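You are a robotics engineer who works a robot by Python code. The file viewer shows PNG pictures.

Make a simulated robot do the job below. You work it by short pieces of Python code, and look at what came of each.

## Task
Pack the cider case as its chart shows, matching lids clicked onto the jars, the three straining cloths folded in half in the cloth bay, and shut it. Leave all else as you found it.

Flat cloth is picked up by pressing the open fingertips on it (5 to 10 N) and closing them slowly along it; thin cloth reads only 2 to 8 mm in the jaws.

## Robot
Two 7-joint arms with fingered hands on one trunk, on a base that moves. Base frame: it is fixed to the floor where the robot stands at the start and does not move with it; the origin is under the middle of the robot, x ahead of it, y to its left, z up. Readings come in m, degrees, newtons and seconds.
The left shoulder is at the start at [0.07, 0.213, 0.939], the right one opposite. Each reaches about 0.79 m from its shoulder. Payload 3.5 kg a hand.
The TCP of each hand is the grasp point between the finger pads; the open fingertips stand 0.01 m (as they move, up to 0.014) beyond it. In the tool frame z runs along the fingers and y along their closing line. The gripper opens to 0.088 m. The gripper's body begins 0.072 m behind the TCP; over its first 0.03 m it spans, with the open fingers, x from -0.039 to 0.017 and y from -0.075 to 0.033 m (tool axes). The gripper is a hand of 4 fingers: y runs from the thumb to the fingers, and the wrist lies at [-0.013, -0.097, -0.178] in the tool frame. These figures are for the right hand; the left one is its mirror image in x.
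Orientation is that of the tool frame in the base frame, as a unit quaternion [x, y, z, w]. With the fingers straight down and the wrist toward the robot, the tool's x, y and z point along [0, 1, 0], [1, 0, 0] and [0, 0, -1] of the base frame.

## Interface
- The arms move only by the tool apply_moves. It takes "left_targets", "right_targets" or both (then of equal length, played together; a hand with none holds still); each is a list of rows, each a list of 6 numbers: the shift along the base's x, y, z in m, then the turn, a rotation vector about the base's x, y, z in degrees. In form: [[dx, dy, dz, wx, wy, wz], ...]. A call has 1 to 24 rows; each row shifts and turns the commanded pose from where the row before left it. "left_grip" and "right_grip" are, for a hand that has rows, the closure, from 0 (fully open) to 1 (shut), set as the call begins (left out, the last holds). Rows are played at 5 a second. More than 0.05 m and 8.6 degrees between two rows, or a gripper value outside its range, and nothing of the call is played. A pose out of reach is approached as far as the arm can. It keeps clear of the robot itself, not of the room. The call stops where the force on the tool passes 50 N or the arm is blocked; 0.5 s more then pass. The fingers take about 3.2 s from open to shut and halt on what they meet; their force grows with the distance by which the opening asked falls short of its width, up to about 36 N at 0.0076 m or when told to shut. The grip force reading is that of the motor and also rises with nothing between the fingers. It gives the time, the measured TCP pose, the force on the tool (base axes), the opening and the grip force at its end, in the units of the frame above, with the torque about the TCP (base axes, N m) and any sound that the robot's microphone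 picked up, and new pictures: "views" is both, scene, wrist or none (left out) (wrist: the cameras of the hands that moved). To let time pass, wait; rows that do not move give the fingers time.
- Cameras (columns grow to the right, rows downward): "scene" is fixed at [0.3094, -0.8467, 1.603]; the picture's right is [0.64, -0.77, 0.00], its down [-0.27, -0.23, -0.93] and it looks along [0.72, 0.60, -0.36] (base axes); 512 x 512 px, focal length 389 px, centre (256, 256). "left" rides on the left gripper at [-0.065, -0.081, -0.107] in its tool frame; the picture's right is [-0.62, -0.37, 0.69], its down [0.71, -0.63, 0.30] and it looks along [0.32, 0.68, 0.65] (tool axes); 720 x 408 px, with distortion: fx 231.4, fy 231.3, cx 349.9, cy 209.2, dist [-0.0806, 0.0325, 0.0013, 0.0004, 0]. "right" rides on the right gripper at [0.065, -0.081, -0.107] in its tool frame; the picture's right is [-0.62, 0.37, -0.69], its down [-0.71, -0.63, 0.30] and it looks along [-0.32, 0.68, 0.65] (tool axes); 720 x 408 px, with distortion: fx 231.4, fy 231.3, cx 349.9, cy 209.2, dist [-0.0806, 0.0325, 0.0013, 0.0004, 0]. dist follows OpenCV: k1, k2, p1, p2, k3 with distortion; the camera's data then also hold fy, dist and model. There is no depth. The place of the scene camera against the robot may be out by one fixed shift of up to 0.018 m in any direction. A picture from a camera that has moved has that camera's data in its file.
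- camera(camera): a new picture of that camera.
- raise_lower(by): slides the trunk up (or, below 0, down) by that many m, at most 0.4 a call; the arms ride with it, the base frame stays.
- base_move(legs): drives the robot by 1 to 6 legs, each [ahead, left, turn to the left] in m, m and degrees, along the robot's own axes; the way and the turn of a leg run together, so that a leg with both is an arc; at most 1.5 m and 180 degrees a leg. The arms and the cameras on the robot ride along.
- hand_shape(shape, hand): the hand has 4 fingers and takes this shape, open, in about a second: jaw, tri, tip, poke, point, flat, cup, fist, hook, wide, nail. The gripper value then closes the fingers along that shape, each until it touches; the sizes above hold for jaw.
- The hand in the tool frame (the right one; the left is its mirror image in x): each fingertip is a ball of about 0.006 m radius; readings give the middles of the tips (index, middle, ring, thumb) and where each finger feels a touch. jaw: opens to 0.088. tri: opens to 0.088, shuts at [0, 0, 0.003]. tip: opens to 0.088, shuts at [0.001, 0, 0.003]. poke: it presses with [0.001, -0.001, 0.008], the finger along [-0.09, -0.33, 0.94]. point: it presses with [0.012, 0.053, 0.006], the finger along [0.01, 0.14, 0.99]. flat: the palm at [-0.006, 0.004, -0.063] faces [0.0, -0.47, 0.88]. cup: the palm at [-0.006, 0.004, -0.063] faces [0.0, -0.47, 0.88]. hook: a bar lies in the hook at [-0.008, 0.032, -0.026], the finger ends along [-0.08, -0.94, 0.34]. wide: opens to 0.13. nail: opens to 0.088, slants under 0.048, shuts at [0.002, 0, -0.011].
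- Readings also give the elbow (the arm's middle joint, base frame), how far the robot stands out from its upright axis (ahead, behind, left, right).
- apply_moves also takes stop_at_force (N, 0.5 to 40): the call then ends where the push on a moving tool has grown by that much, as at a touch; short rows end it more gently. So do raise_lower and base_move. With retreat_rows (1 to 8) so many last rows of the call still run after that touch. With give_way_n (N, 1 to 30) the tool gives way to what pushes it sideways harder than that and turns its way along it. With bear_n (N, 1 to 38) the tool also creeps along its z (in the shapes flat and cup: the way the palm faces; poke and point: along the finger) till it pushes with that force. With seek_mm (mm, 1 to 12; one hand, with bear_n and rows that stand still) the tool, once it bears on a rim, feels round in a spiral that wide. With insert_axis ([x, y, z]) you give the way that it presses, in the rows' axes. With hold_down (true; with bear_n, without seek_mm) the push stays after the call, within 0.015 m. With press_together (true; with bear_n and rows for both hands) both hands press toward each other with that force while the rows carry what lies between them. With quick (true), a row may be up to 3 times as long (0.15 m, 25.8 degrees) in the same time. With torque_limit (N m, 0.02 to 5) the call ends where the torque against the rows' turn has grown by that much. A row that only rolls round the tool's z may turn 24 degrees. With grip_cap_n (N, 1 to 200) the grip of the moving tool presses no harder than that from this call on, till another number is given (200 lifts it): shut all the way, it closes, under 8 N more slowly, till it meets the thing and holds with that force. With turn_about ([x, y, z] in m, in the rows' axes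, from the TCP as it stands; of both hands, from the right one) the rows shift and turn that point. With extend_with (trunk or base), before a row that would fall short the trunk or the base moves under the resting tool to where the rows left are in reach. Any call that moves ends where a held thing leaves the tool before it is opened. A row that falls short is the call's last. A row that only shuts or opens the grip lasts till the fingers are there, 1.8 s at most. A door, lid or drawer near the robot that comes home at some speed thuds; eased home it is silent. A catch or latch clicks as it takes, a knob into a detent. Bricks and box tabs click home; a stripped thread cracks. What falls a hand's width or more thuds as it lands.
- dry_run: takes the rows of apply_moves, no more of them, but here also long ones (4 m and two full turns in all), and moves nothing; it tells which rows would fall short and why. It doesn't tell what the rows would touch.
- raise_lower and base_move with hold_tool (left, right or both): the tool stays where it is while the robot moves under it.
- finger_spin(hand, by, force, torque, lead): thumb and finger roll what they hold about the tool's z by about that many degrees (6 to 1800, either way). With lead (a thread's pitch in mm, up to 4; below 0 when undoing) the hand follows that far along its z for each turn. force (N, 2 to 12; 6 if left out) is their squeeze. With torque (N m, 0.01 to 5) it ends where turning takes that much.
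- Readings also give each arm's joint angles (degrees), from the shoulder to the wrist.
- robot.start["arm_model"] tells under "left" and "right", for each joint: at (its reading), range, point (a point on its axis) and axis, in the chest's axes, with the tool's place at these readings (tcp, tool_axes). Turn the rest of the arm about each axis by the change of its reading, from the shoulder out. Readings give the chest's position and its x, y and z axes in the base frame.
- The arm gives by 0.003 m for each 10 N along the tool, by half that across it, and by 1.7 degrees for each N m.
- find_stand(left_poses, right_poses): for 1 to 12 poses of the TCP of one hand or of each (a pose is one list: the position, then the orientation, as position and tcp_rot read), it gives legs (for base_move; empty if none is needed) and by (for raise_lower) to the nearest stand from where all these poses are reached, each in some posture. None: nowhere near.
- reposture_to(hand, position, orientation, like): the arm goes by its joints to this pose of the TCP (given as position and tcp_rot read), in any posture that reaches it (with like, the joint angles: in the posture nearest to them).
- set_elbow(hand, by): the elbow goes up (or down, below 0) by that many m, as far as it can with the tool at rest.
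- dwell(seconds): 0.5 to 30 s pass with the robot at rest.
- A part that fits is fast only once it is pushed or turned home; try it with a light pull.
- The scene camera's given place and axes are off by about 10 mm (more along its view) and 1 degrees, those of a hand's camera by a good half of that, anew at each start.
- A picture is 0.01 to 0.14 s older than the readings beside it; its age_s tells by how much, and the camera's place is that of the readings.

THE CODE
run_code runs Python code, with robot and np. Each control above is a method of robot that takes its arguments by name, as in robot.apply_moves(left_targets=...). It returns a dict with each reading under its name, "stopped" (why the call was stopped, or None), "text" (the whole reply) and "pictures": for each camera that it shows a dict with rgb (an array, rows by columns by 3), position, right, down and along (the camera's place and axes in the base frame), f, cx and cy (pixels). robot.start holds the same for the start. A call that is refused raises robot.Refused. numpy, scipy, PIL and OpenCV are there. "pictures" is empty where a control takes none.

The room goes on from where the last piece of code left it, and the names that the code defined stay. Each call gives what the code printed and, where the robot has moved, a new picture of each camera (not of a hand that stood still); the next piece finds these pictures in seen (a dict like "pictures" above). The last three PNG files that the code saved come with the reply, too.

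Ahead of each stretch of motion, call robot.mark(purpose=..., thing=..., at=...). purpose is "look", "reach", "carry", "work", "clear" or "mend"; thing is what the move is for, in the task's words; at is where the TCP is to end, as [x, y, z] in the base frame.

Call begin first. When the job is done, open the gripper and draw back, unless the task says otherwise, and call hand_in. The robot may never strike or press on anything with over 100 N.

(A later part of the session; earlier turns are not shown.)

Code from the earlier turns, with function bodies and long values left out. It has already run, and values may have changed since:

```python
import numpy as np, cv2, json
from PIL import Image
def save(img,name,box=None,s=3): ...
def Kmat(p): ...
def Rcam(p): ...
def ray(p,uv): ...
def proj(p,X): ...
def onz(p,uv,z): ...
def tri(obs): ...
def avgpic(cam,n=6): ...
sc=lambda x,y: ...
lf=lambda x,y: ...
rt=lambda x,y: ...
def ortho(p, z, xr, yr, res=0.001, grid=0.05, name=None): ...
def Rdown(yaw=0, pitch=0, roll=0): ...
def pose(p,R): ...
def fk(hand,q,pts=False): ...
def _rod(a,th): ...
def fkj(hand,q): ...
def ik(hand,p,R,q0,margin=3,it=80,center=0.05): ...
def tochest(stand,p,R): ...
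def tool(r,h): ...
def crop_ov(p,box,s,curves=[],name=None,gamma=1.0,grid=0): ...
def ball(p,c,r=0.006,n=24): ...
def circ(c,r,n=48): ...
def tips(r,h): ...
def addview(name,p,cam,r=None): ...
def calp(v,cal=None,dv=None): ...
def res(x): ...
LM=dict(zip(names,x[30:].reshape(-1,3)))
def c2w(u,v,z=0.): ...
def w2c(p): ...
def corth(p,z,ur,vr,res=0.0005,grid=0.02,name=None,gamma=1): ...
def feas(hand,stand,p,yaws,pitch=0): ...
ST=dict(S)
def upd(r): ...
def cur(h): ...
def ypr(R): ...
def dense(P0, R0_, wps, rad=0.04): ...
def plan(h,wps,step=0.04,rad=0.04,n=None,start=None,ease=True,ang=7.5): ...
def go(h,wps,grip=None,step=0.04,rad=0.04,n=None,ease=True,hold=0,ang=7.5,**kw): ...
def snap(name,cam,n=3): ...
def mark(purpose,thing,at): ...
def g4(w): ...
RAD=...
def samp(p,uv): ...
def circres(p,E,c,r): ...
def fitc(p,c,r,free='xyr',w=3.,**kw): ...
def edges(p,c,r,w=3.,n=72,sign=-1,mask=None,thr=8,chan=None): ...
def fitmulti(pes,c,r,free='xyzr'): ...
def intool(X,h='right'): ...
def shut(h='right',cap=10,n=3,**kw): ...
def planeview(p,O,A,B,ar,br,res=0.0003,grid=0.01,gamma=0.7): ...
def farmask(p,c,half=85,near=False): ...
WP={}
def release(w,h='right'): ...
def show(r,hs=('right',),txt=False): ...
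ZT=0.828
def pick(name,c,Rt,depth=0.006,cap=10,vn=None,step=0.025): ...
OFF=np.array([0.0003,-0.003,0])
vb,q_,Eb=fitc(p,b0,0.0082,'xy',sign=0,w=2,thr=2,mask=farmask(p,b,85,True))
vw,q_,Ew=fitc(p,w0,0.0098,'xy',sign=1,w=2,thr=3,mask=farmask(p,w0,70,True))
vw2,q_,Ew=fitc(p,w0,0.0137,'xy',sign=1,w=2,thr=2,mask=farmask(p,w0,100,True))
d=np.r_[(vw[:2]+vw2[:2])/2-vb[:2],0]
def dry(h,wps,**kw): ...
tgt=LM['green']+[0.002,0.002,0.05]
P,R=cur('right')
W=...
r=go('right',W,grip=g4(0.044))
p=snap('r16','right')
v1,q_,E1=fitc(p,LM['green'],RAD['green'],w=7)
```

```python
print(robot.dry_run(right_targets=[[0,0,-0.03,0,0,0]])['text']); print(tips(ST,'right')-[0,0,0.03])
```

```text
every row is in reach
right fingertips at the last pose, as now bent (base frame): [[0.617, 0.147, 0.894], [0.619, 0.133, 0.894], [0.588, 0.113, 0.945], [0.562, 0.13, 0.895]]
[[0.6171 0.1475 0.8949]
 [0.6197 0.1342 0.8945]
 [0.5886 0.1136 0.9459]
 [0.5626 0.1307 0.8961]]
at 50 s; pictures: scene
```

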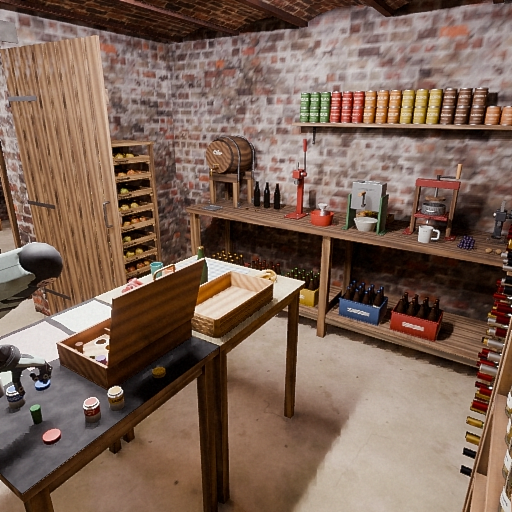

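```python
Rt=Rdown(10); tgt=v1[:3]-[0,0,0.006]-Rt@OFF
W=[(tgt+[0.001,0.0005,0.028],Rt),(tgt,Rt)]
assert dry('right',W,step=0.02,rad=0.01)
mark('reach','small bung (green)',tgt)
r=go('right',W,step=0.02,rad=0.01); show(r)
assert np.linalg.norm(cur('right')[0]-tgt)<0.003
r=shut(cap=10,n=1); show(r)
p=snap('r17','right'); P,R=cur('right')
vt,q_,E=fitc(p,v1[:3],v1[3],'xy',sign=0,w=4,thr=4); print(vt,q_,intool(vt))
im1=crop_ov(p,(260,200,400,320),5,[circ(vt[:3],vt[3]),circ(np.r_[vt[:2],ZT],0.0105)],None,0.8,20)
inh=intool(np.r_[vt[:2],ZT])
Rt=Rdown(2)
tgt=WP['green'][:3]+[0,0.001,0.010]-Rt@inh
mark('carry','small bung (green)',tgt-[0,0,0.035])
W=[(P+[0.004,0,0.025],None),(P+[0.08,0.04,0.105],Rt),(np.r_[tgt[:2],0.975],Rt),(tgt,None)]
assert dry('right',W,rad=0.03)
r=go('right',W,rad=0.03); show(r)
p=snap('r18','right'); P,R=cur('right')
def align(p,b,rb,k,ring=0.0039):
    w0=WP[k][:3]
    vw,q2,Ew=fitc(p,w0,WP[k][3],'xy',sign=1,w=3,thr=3,mask=farmask(p,w0,75,True))
    vb,q1,Eb=fitc(p,b,rb,'xy',sign=0,w=3,thr=2,mask=farmask(p,b,85,True))
    print('foot',vb,q1,intool(vb),'well',vw,q2,'d',vw[:2]-vb[:2],'pred d',vw[:2]-b[:2])
    return vb,vw,crop_ov(p,(260,220,340,310),7,[circ(vb[:3],vb[3]),(circ(vw[:3],vw[3]),(255,0,0)),(circ(vw[:3],vw[3]+ring),(0,0,255))],None,0.7,10)
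vb,vw,im2=align(p,P+R@inh,0.0105,'green')
Image.fromarray(im1).save('a.png');Image.fromarray(im2).save('b.png')
```

```text
t 52.5 stopped: None | {}
  right [0.5812 0.129  0.8657] ypr [10.1  0.4 -0.1] F [0.1, 0.1, 0.3] M [-0.01, 0.04, 0.01] gap 0.042 gf 0.0 q [93.6, 29.8, 40.0, 136.1, 49.5, 67.4, -1.1] {}
t 54.4 stopped: None | {}
  right [0.5813 0.1293 0.8658] ypr [10.1  0.4  0. ] F [0.2, 0.2, 0.3] M [-0.02, 0.05, 0.0] gap 0.0169 gf 7.3 q [93.6, 29.8, 40.0, 136.1, 49.4, 67.4, -1.0] {'right_mean force': [0.1, 0.01, 0.28], 'right_touch': [[0.0056, 0.0088, 0.0025], [-0.0066, 0.0113, 0.0036], None, [-0.0005, -0.013, 0.0019]]}
[0.5785 0.13   0.873  0.0115] (60, 0.57) [ 0.0012 -0.0026 -0.0072]
t 57.5 stopped: None | {}
  right [0.8039 0.2492 0.9081] ypr [ 1.9 -0.1  0.1] F [0.1, 0.0, 0.1] M [0.0, 0.04, 0.01] gap 0.0171 gf 10.5 q [98.0, 9.6, 54.0, 84.4, 49.1, 25.4, -11.2] {'right_touch': [[0.0054, 0.0092, 0.0022], [-0.0053, 0.0104, 0.0033], None, [-0.0012, -0.0128, 0.0011]]}
foot [0.8001 0.2481 0.8703 0.0105] (30, 0.14) [-0.001  -0.0038  0.0378] well [0.8015 0.2507 0.86   0.0133] (28, 0.18) d [0.0014 0.0025] pred d [0.0006 0.0004]
at 58 s; pictures: scene, right, a.png, b.png
```

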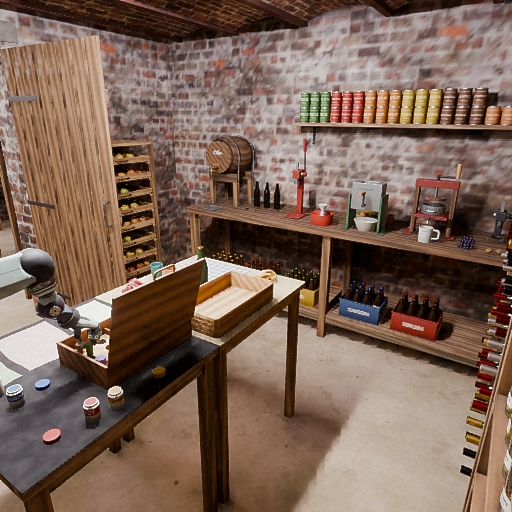

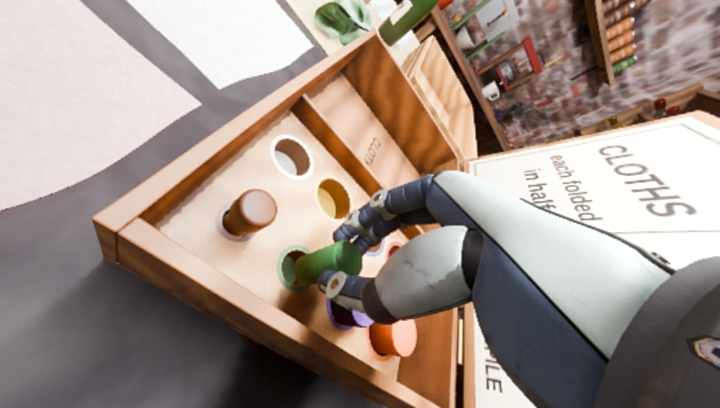

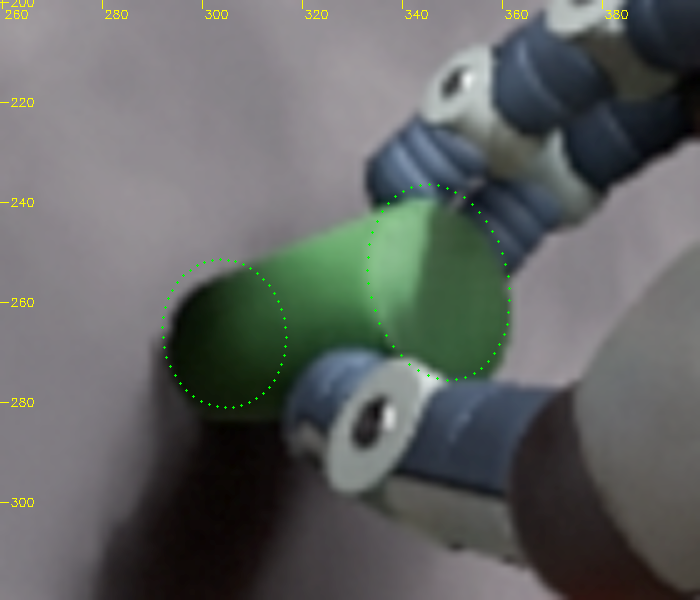

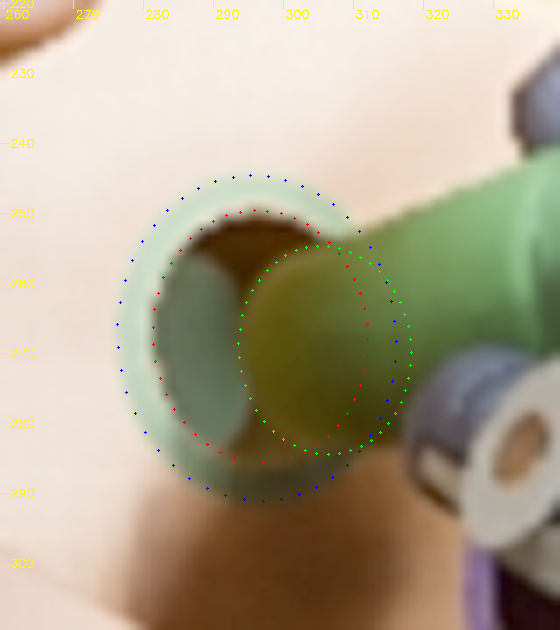

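```python
def seat(d,depth=0.039,f=3,first=0.005):
    P,R=cur('right'); d=np.r_[d[:2],0]
    r=go('right',[(P+d+[0,0,-first],None),(P+d+[0,0,-depth],None)],step=0.005,rad=0.002,ease=False,stop_at_force=f); show(r); return r
r=seat([0.0014,0.002])
P,R=cur('right'); assert abs((P+R@inh)[2]-0.836)<0.003
mark('clear','small bung (green)',P+[0,0,0.06])
r=release(0.031)
tgt=LM['measure']+[0.002,0.002,0.05]
for yaw in [40,50,60,70]:
    Rt=Rdown(yaw); W=[(P+[0,0,0.08],None),(tgt+[0.04,-0.005,0.025],Rt),(tgt,Rt)]
    ok=dry('right',W) and dry('right',W+[(tgt-[0,0,0.056],Rt)]); print(yaw,ok)
    if ok: break
assert ok
mark('reach','measure',tgt)
r=go('right',W,grip=g4(0.054)); show(r)
p=snap('r19','right')
v1,q_,E1=fitc(p,LM['measure'],0.0165,w=7); print(v1,q_)
crop_ov(p,(200,160,440,380),5,[circ(v1[:3],v1[3]),circ(np.r_[v1[:2],ZT],0.016)],'a.png',0.8,20);
```

```text
t 59.8 stopped: stopped in row 8 (right hand): the force on the tool changed by as much as was asked; the commanded pose now lies on the row's line, as far along as the tool got | {}
  right [0.8057 0.2512 0.8747] ypr [ 1.9 -0.1  0.1] F [0.2, -0.1, 0.9] M [0.0, 0.03, 0.0] gap 0.0167 gf 10.0 q [93.8, 7.6, 51.5, 79.8, 45.0, 26.3, -12.8] {'right_touch': [[0.0051, 0.0099, 0.003], [-0.0061, 0.011, 0.0028], None, [-0.0022, -0.0127, 0.002]]}
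40 True
t 63.8 stopped: None | {}
  right [0.5481 0.3287 0.9324] ypr [39.8 -0.1  0.2] F [0.1, 0.4, -0.2] M [-0.03, 0.02, -0.02] gap 0.054 gf 0.1 q [105.0, -3.3, 58.8, 129.0, 57.1, 44.1, 2.8] {}
[0.55   0.3274 0.882  0.0168] (64, 0.13)
at 64 s; pictures: scene, right, a.png
```

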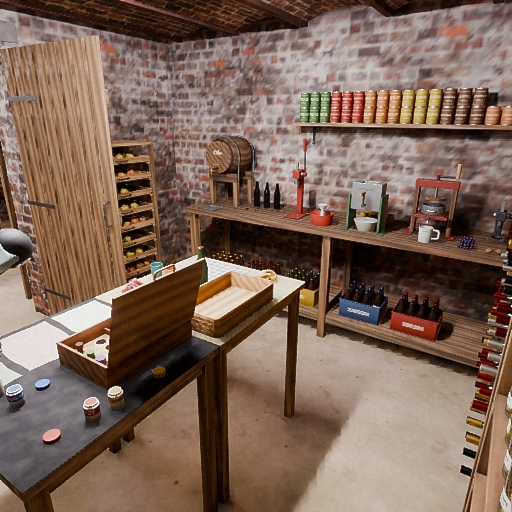

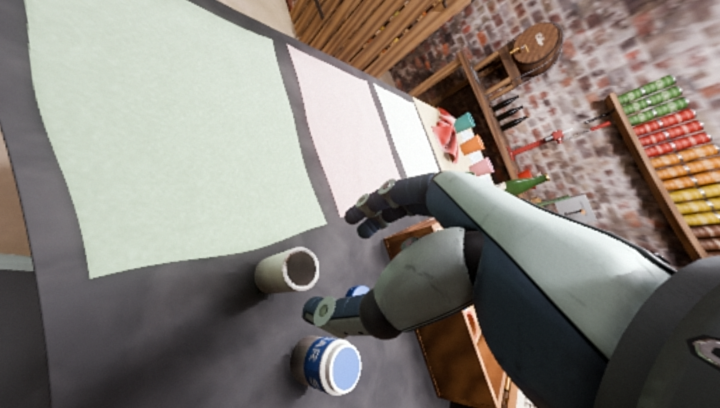

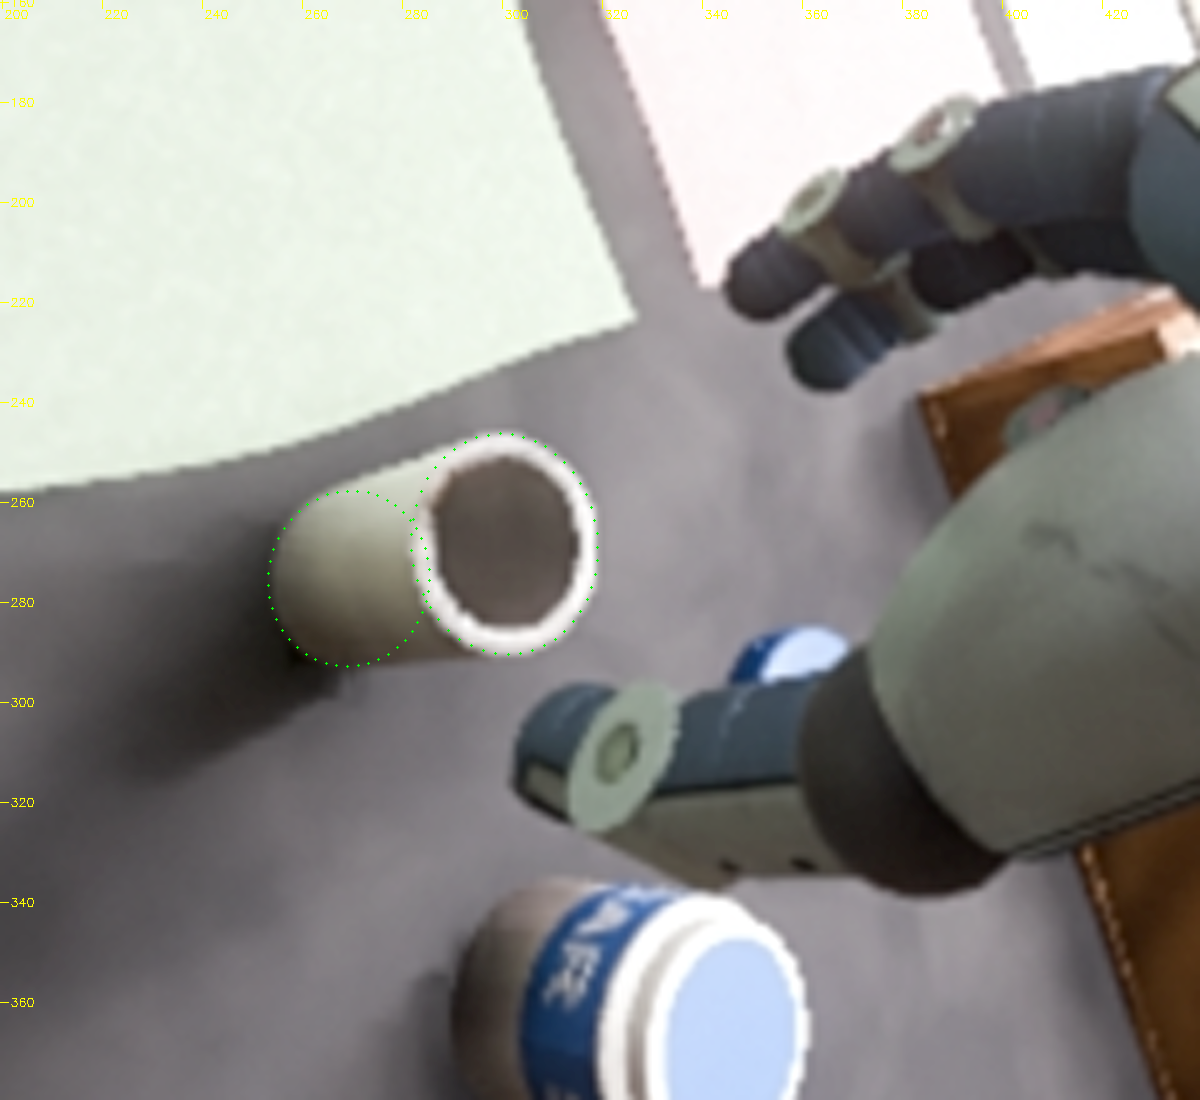

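```python
OFF=np.array([0.0,-0.004,0])
p=pick('measure',v1,Rt,0.005,cap=8,vn='r20')
P,R=cur('right')
vt,q_,E=fitc(p,v1[:3],v1[3],'xy',sign=-1,w=4,thr=4); print(vt,q_,intool(vt))
vb,q_,E=fitc(p,np.r_[vt[:2],ZT],0.016,'xy',sign=0,w=3,thr=2,mask=farmask(p,vt,85,True)); print(vb,q_,intool(vb))
im1=crop_ov(p,(260,200,400,320),5,[circ(vt[:3],vt[3]),circ(vb[:3],0.016)],None,0.8,20)
inh=intool(vb)
Rt=Rdown(12)
tgt=WP['measure'][:3]+[0,0.0025,0.010]-Rt@inh
mark('carry','measure',tgt-[0,0,0.035])
W=[(P+[0.0,0,0.04],None),(P+[0.07,0.0,0.105],None),(np.r_[tgt[:2],0.985],Rt),(tgt,None)]
assert dry('right',W,rad=0.03)
r=go('right',W,rad=0.03); show(r)
p=snap('r21','right'); P,R=cur('right')
vb,vw,im2=align(p,P+R@inh,0.016,'measure')
Image.fromarray(im1).save('a.png');Image.fromarray(im2).save('b.png')
```

```text
t 66.9 stopped: None | {}
  right [0.553  0.33   0.8764] ypr [40.3 -0.3 -0.4] F [0.2, -0.1, 0.3] M [0.0, 0.05, 0.03] gap 0.0274 gf 6.2 q [95.8, -3.1, 52.0, 121.3, 47.9, 50.2, -9.7] {'right_mean force': [0.2, 0.05, 0.3], 'right_touch': [[0.0065, 0.0126, 0.0033], [-0.0061, 0.0141, 0.0028], None, [-0.0009, -0.0191, 0.0017]]}
[[0.0075, 0.0168, 0.0031], [-0.0071, 0.0179, 0.0029], [-0.0207, -0.0065, -0.0506], [-0.0007, -0.0227, 0.0031]]
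[0.5477 0.3258 0.882  0.0168] (41, 0.26) [ 0.0002 -0.0068 -0.0056]
[0.5494 0.3262 0.828  0.016 ] (32, 0.19) [-0.0002 -0.005   0.0484]
t 70.0 stopped: None | {}
  right [0.8769 0.3175 0.9181] ypr [11.7  0.3 -0. ] F [0.1, 0.1, -0.1] M [-0.01, 0.01, 0.0] gap 0.026 gf 8.5 q [93.1, -4.8, 51.1, 50.9, 39.5, 6.1, -30.2] {'right_touch': [[0.004, 0.0136, 0.0036], [-0.0057, 0.0151, 0.0027], None, [0.0, -0.018, 0.0031]]}
foot [0.8726 0.316  0.8696 0.016 ] (30, 0.27) [-0.0005 -0.0048  0.0484] well [0.8742 0.3148 0.86   0.0177] (30, 0.12) d [ 0.0016 -0.0013] pred d [ 0.0019 -0.0015]
at 70 s; pictures: scene, right, a.png, b.png
```

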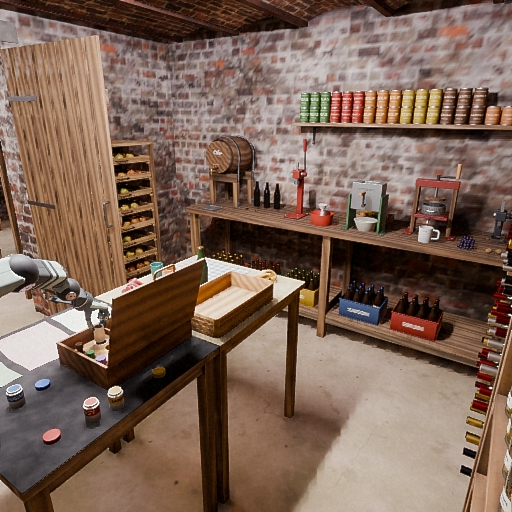

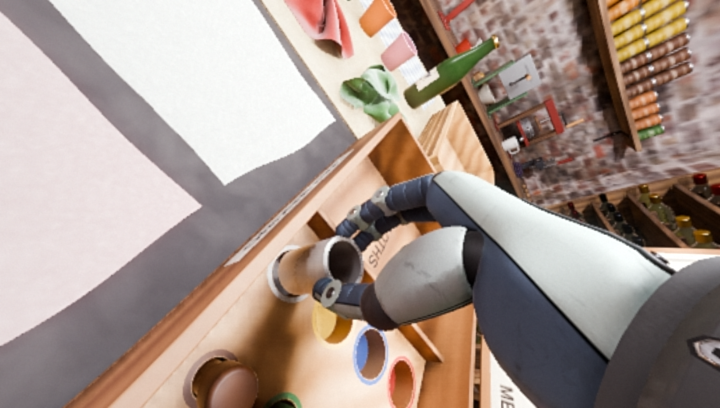

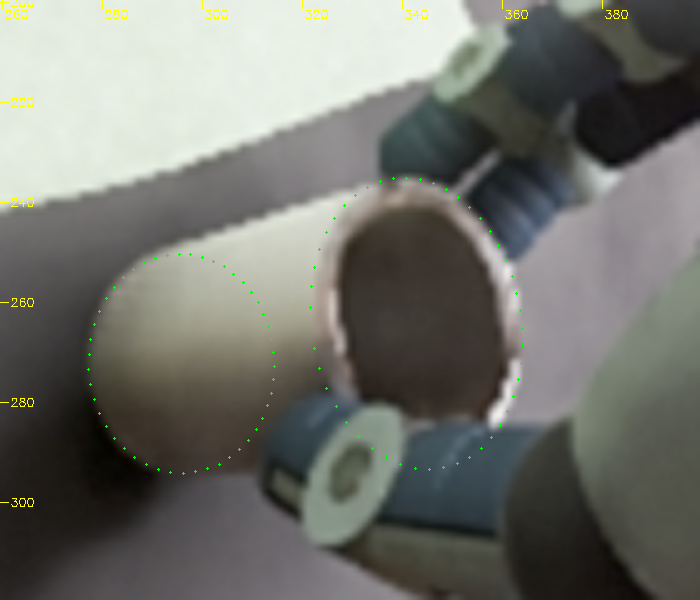

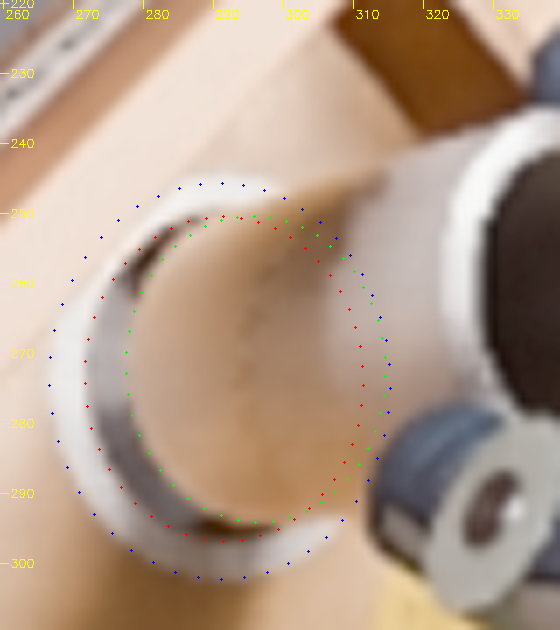

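```python
r=seat([0.0017,-0.0014])
P,R=cur('right'); assert abs((P+R@inh)[2]-0.836)<0.003
mark('clear','measure',P+[0,0,0.06])
r=release(0.04)
LM['bluelid']=np.array([0.653,0.2695,0.839])
tgt=LM['bluelid']+[0.005,0.0,0.05]
Rt=Rdown(2); W=[(P+[0,0,0.075],None),(np.r_[tgt[:2]+[0.01,0],0.955],Rt),(tgt,Rt)]
assert dry('right',W)
mark('reach','blue lid',tgt)
r=go('right',W,grip=g4(0.058)); show(r)
p=snap('r22','right')
v1,q_,E1=fitc(p,LM['bluelid'],0.0202,w=7); print(v1,q_)
_,_,E8=fitc(calp('r8'),LM['bluelid'],0.0202,w=7);_,_,E16=fitc(calp('r16'),LM['bluelid'],0.0202,w=7)
print(fitmulti([(p,E1),(calp('r8'),E8),(calp('r16'),E16)],v1[:3],v1[3]))
crop_ov(p,(200,160,440,380),5,[circ(v1[:3],v1[3]),circ(np.r_[v1[:2],ZT],v1[3])],'a.png',0.8,20);
p16=calp('r16'); vj,q_,Ej=fitc(p16,[0.571,0.242,0.881],0.0145,sign=1,w=6,chan=[1,0,0]); print(vj,q_)
crop_ov(p16,(125,115,265,225),9,[circ(vj[:3],vj[3]),circ(vj[:3],0.017),(circ(np.r_[vj[:2],0.873],0.0195),(255,0,0)),circ(np.r_[vj[:2],ZT],0.019)],'b.png',1,20);
```

```text
t 72.2 stopped: stopped in row 8 (right hand): the force on the tool changed by as much as was asked; the commanded pose now lies on the row's line, as far along as the tool got | {}
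  right [0.8798 0.3172 0.8858] ypr [11.8  0.3 -0. ] F [0.3, 0.1, 2.0] M [-0.02, 0.05, 0.0] gap 0.0262 gf 8.1 q [88.0, -7.1, 48.6, 44.4, 36.3, 5.1, -31.6] {'right_touch': [[0.0043, 0.0136, 0.0032], [-0.0063, 0.0146, 0.003], None, [-0.0014, -0.0179, 0.0028]]}
t 76.5 stopped: None | {}
  right [0.6574 0.2682 0.8899] ypr [ 2.3 -0.2  0.2] F [0.2, 0.3, -0.2] M [-0.02, 0.02, 0.0] gap 0.0591 gf 0.1 q [100.1, -1.2, 51.0, 111.1, 65.3, 37.6, 27.0] {}
[0.653  0.2703 0.839  0.0197] (72, 0.09)
code12:15: RuntimeWarning: invalid value encountered in divide
  C=proj(p,circ(c,r,180)); t=np.roll(C,-1,0)-np.roll(C,1,0); nr=np.stack([t[:,1],-t[:,0]],1); nr/=np.linalg.norm(nr,axis=1)[:,None]
(array([0.6535, 0.2697, 0.8372, 0.0199]), 0.3)
[0.5717 0.2415 0.881  0.0145] (72, 0.1)
at 77 s; pictures: scene, right, a.png, b.png
```

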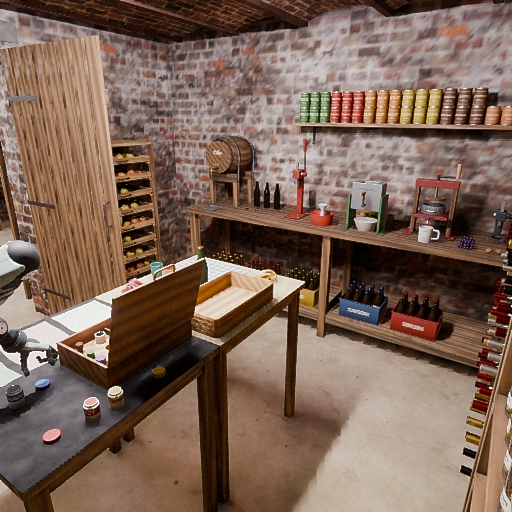

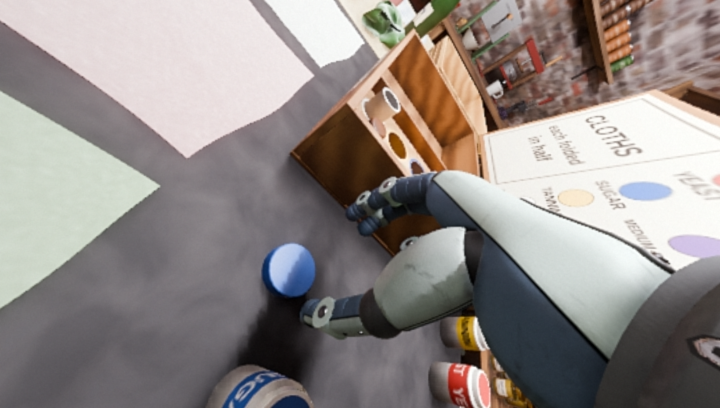

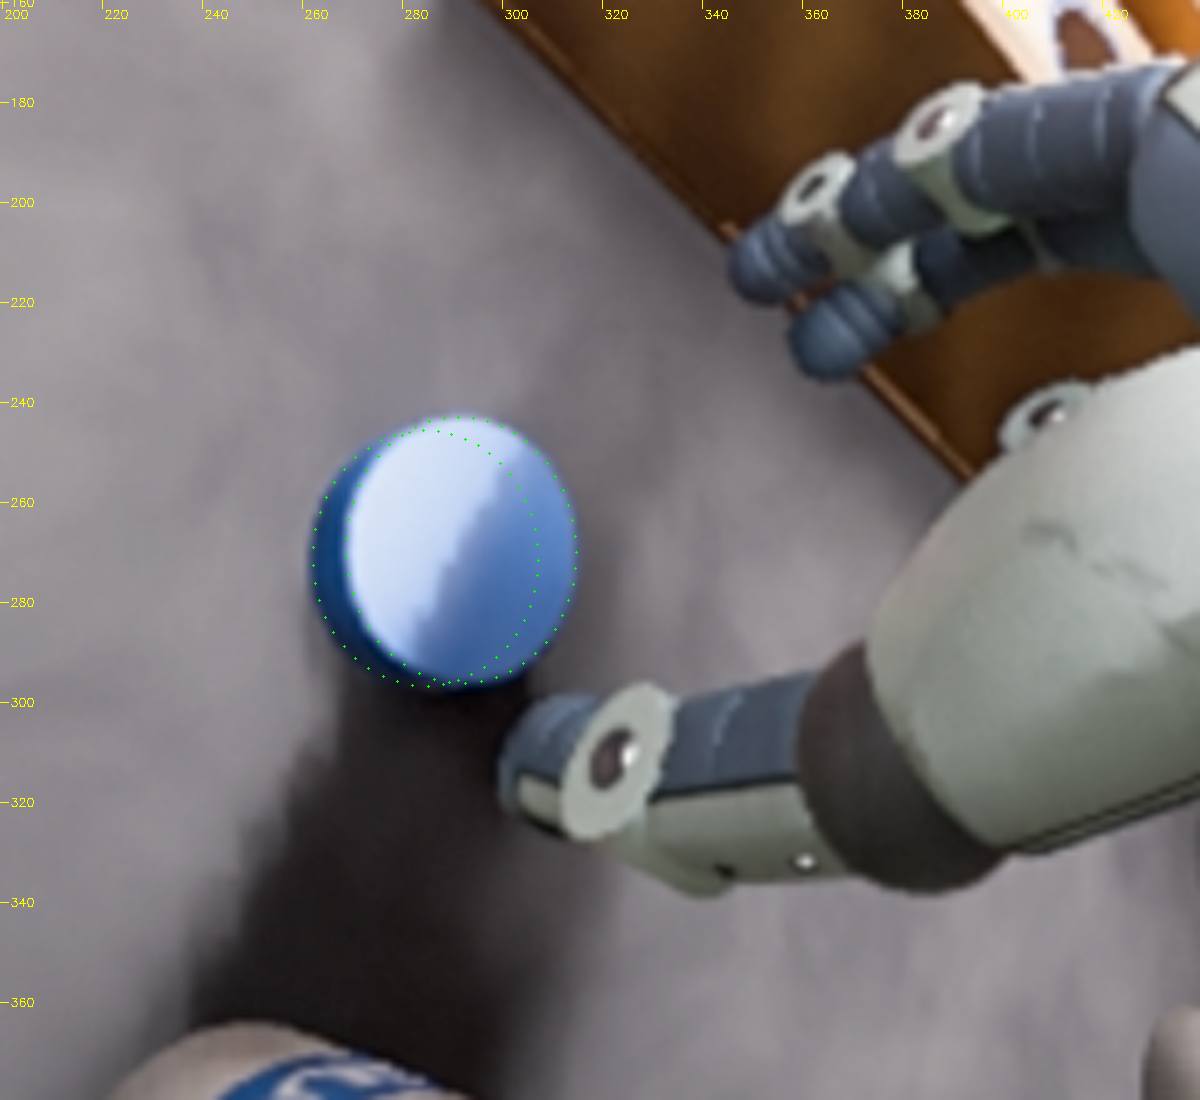

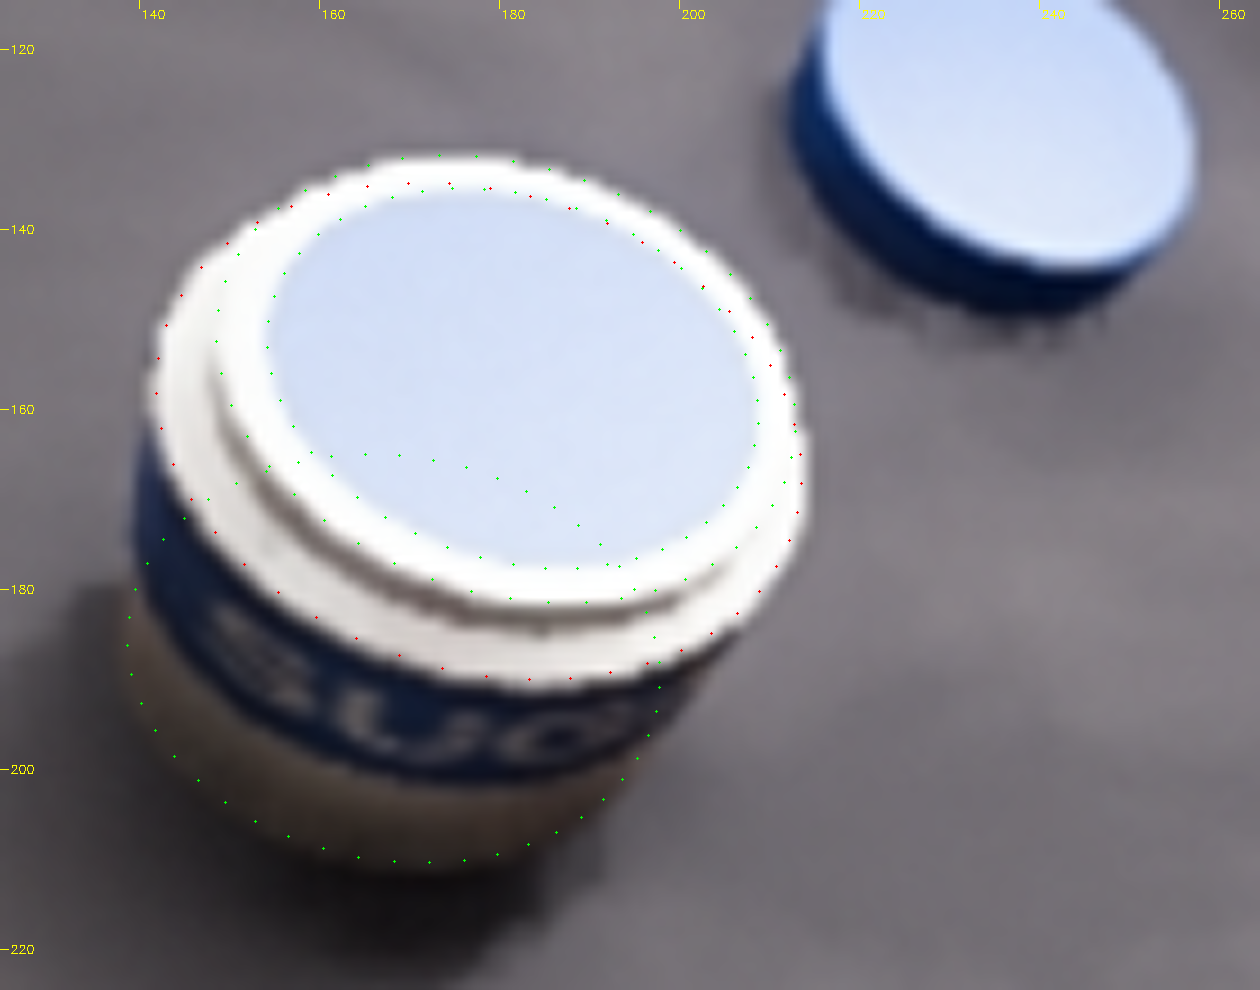

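```python
OFF=np.array([0.0,-0.0055,0]); Rt=Rdown(2)
c=np.array([0.6534,0.270,0.8385]); tgt=c-Rt@OFF
mark('reach','blue lid',tgt)
r=go('right',[(tgt+[0,0,0.008],Rt)],step=0.02); 
r=go('right',[(tgt+[0,0,-0.001],Rt)],step=0.003,ease=False,stop_at_force=2); show(r)
p=snap('r23','right')
v2,q_,E2=fitc(p,c+[0,0,0.001],0.02,'xyr',w=5,sign=0,thr=4); print(v2,q_)
v,q_=fitmulti([(calp('r22'),E1),(p,E2)],v2[:3],v2[3]); print(v,q_,intool(v))
crop_ov(p,(260,180,420,340),6,[circ(v[:3],v[3]),circ(np.r_[v[:2],v[2]-0.012],v[3])]+[(ball(p,c),(255,0,0)) for c in tips(ST,'right')],'a.png',0.7,20);
```

```text
t 78.8 stopped: None | {}
  right [0.6594 0.2703 0.8377] ypr [ 1.8  0.1 -0.2] F [0.1, 0.2, 0.0] M [-0.01, 0.01, 0.0] gap 0.0591 gf 0.1 q [92.7, -4.3, 45.8, 102.8, 60.1, 41.3, 23.6] {}
[0.6521 0.2711 0.8395 0.0193] (70, 0.19)
[0.6541 0.2694 0.8366 0.0199] 0.15 [-0.0007 -0.0054  0.0011]
at 79 s; pictures: scene, right, a.png
```

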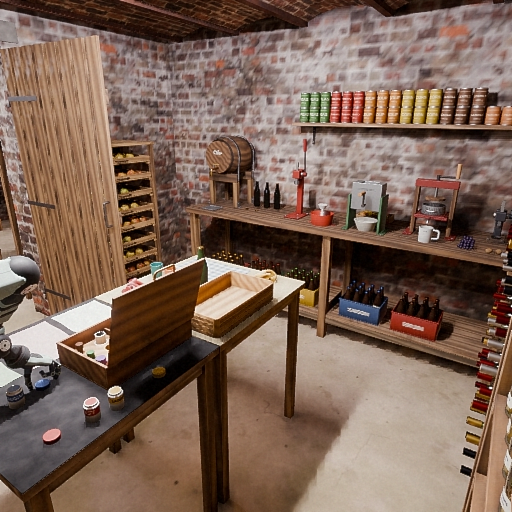

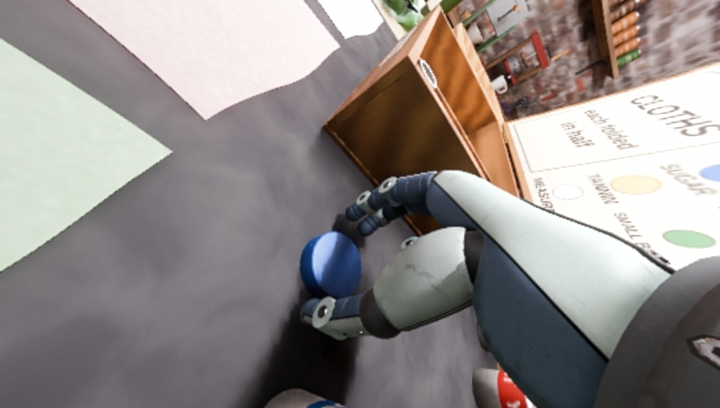

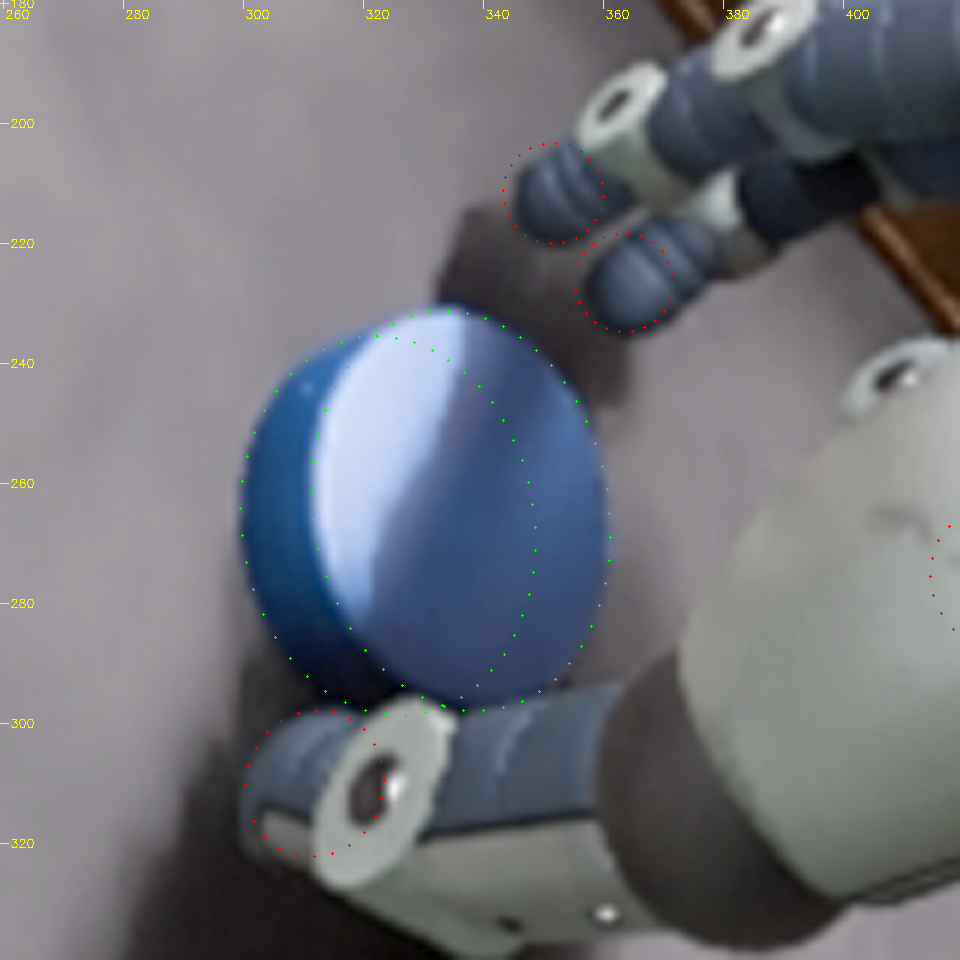

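```python
P,R=cur('right')
r=go('right',[(P+[0,-0.0005,-0.005],Rt)],step=0.002,ease=False,stop_at_force=1.5); show(r)
r=shut(cap=20,n=1); show(r); print(ST['right_fingertips'])
p=snap('r24','right')
vt,q_,E=fitc(p,v[:3],v[3],'xy',w=5,sign=0,thr=3); print(vt,q_,intool(vt))
crop_ov(p,(260,180,420,340),6,[circ(vt[:3],vt[3]),circ(np.r_[vt[:2],vt[2]-0.012],vt[3])]+[(ball(p,c),(255,0,0)) for c in tips(ST,'right')],'a.png',0.7,20);
```

```text
t 79.8 stopped: None | {}
  right [0.6597 0.2699 0.8331] ypr [2.3 0.2 0.5] F [0.2, 0.1, 0.0] M [0.0, 0.03, 0.01] gap 0.0591 gf 0.1 q [92.3, -3.7, 44.9, 102.7, 57.8, 42.3, 22.0] {}
t 81.7 stopped: None | {}
  right [0.6596 0.2697 0.833 ] ypr [2.3 0.2 0.5] F [0.3, 0.1, -0.3] M [0.01, 0.02, 0.01] gap 0.0305 gf 20.1 q [92.3, -3.7, 44.9, 102.7, 57.8, 42.3, 22.0] {'right_mean force': [0.25, 0.1, 0.0], 'right_touch': [[0.0062, 0.017, 0.0029], [-0.0076, 0.0173, 0.0032], None, [0.0, -0.0219, 0.0026]]}
[[0.007, 0.0204, 0.003], [-0.0081, 0.0201, 0.0037], [-0.0207, -0.0058, -0.0504], [0.0001, -0.0257, 0.0031]]
[0.6557 0.2689 0.8366 0.0199] (58, 0.2) [-0.0006 -0.0039 -0.0036]
at 82 s; pictures: scene, right, a.png
```

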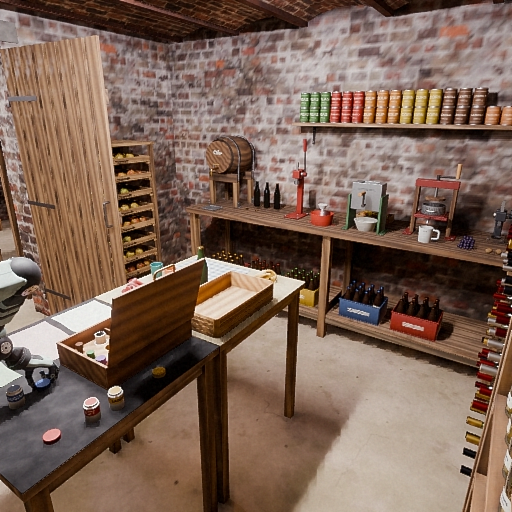

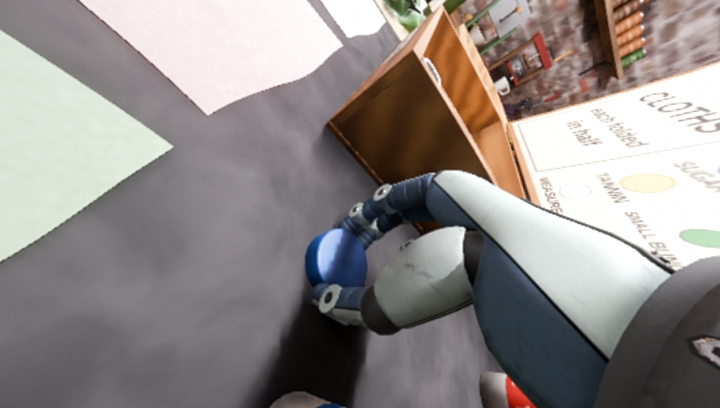

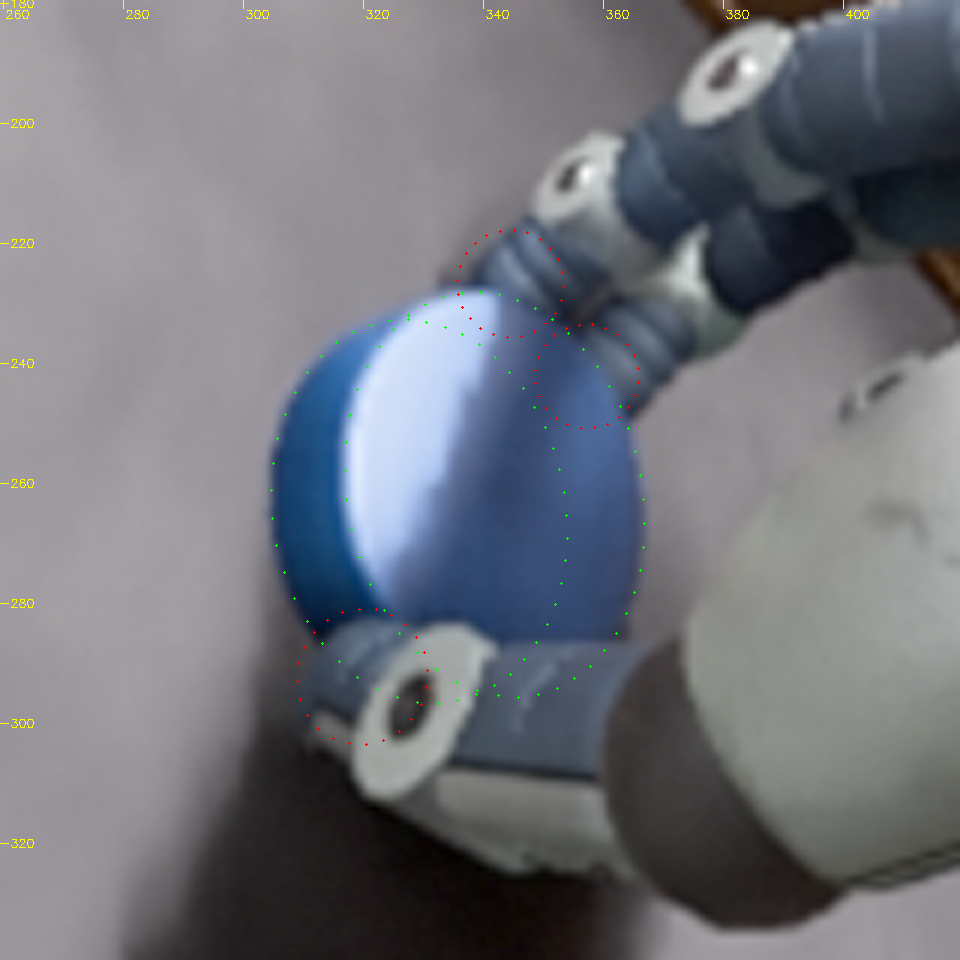

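```python
P,R=cur('right'); lidt=intool(vt); Rl=R.copy()
J=np.array([0.5717,0.2415,0.879])
tgt=J+[0,0,0.055]-Rl@lidt
mark('carry','blue lid',tgt-[0,0,0.055])
W=[(P+[0,0,0.06],None),(tgt+[0.03,0.01,0.0],Rl),(tgt,Rl)]
assert dry('right',W,rad=0.025)
r=go('right',W,rad=0.025); show(r)
p=snap('r25','right'); P,R=cur('right')
vj,q_,Ej=fitc(p,J,0.0145,'xyr',sign=1,w=6,chan=[1,0,0]); print('jar',vj,q_)
vl,q_,El=fitc(p,P+R@lidt,0.0199,'xy',w=3,sign=0,thr=3); print('lid',vl,q_,intool(vl))
crop_ov(p,(240,210,400,330),7,[circ(vl[:3],vl[3]),circ(vl[:3]-[0,0,0.012],vl[3]),(circ(vj[:3],vj[3]),(255,0,0)),(circ(vj[:3],0.017),(255,0,0)),(circ(vj[:3]-[0,0,0.053],0.0192),(255,0,0))],'a.png',0.8,20);
```

```text
t 83.5 stopped: None | {}
  right [0.575  0.2421 0.9303] ypr [2.3 0.2 0.5] F [0.4, 0.5, -0.1] M [-0.04, 0.06, -0.01] gap 0.0301 gf 19.6 q [113.2, -16.0, 48.4, 133.8, 72.1, 33.9, 62.8] {'right_touch': [[0.0058, 0.0168, 0.0027], [-0.0057, 0.018, 0.0036], None, [0.0, -0.0224, 0.0026]]}
jar [0.5727 0.2425 0.879  0.0147] (52, 0.09)
lid [0.5708 0.2416 0.9339 0.0199] (63, 0.2) [-0.0003 -0.0042 -0.0036]
at 84 s; pictures: scene, right, a.png
```

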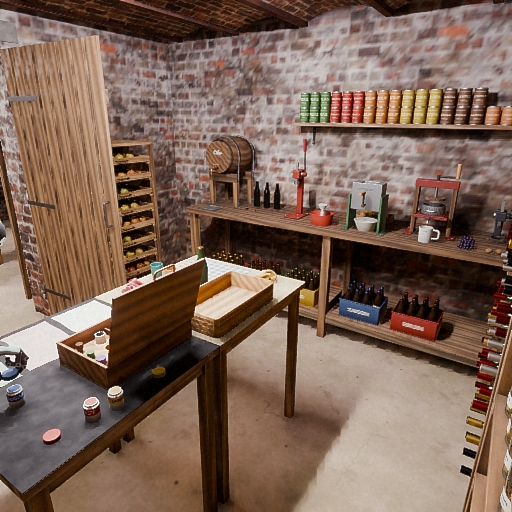

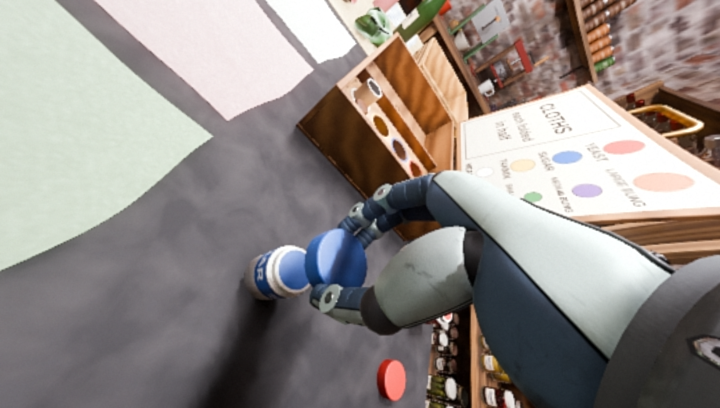

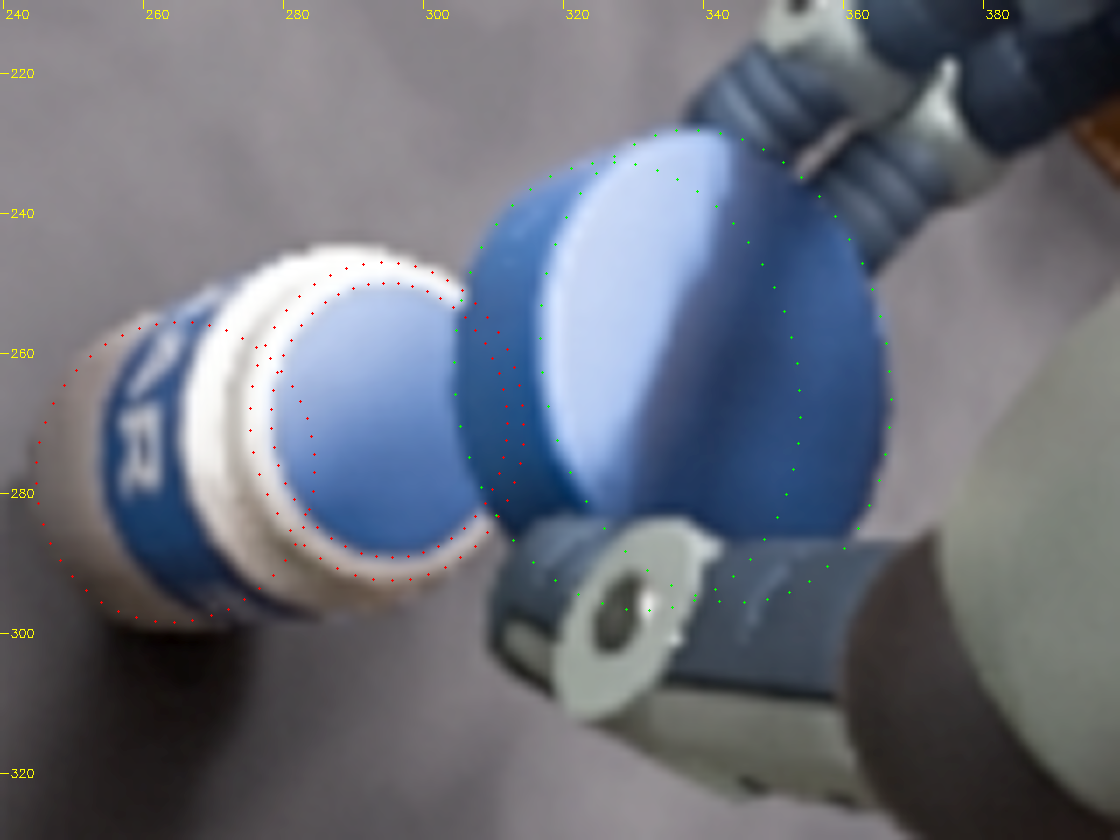

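```python
lidt=intool(vl)
tgt=np.r_[vj[:2],0.895]-R@lidt
r=go('right',[(tgt,Rl)],step=0.015); show(r)
p=snap('r26','right'); P,R=cur('right')
def nearfit(p,c,rr,half=80,**kw): return fitc(p,c,rr,'xy',mask=farmask(p,c,half,True),**kw)
pa=calp('r25')
for nm,dz,rr,kw in [('labeltop',-0.0115,0.0195,dict(sign=-1,chan=[1,0,0])),('labelbot',-0.030,0.0195,dict(sign=1,chan=[1,0,0],thr=3)),('foot',-0.053,0.0192,dict(sign=0,thr=2))]:
    a,qa,Ea=nearfit(pa,vj[:3]+[0,0,dz],rr,w=3,**kw); b,qb,Eb=nearfit(p,vj[:3]+[0,0,dz],rr,w=4,**kw)
    print(nm,a,qa,b,qb,fitmulti([(pa,Ea),(p,Eb)],b[:3],rr,'xyz'))
crop_ov(p,(240,210,400,330),7,[circ(P+R@lidt,vl[3]),circ(P+R@lidt-[0,0,0.012],vl[3]),(circ(vj[:3],vj[3]),(255,0,0)),(circ(vj[:3],0.017),(255,0,0)),(circ(vj[:3]-[0,0,0.053],0.0192),(255,0,0)),(circ(vj[:3]-[0,0,0.0115],0.0195),(255,255,0))],'a.png',0.8,20);
```

```text
t 84.6 stopped: None | {}
  right [0.5773 0.2435 0.8914] ypr [2.3 0.2 0.5] F [0.3, 0.1, 0.0] M [-0.01, 0.06, 0.01] gap 0.0301 gf 20.1 q [106.2, -18.7, 42.4, 127.8, 70.2, 38.5, 61.5] {'right_touch': [[0.0058, 0.0166, 0.0026], [-0.0056, 0.0168, 0.0028], None, [0.0004, -0.0215, 0.003]]}
labeltop [0.5731 0.2424 0.8675 0.0195] (30, 0.18) [0.5735 0.242  0.8675 0.0195] (27, 0.13) (array([0.5715, 0.2437, 0.872 , 0.0195]), 0.1)
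labelbot [0.5719 0.2432 0.849  0.0195] (25, 0.19) [0.5722 0.2429 0.849  0.0195] (26, 0.14) (array([0.5704, 0.2444, 0.8538, 0.0195]), 0.1)
foot [0.5715 0.2436 0.826  0.0192] (26, 0.3) [0.5721 0.2433 0.826  0.0192] (29, 0.42) (array([0.5695, 0.2453, 0.834 , 0.0192]), 0.24)
at 85 s; pictures: scene, right, a.png
```

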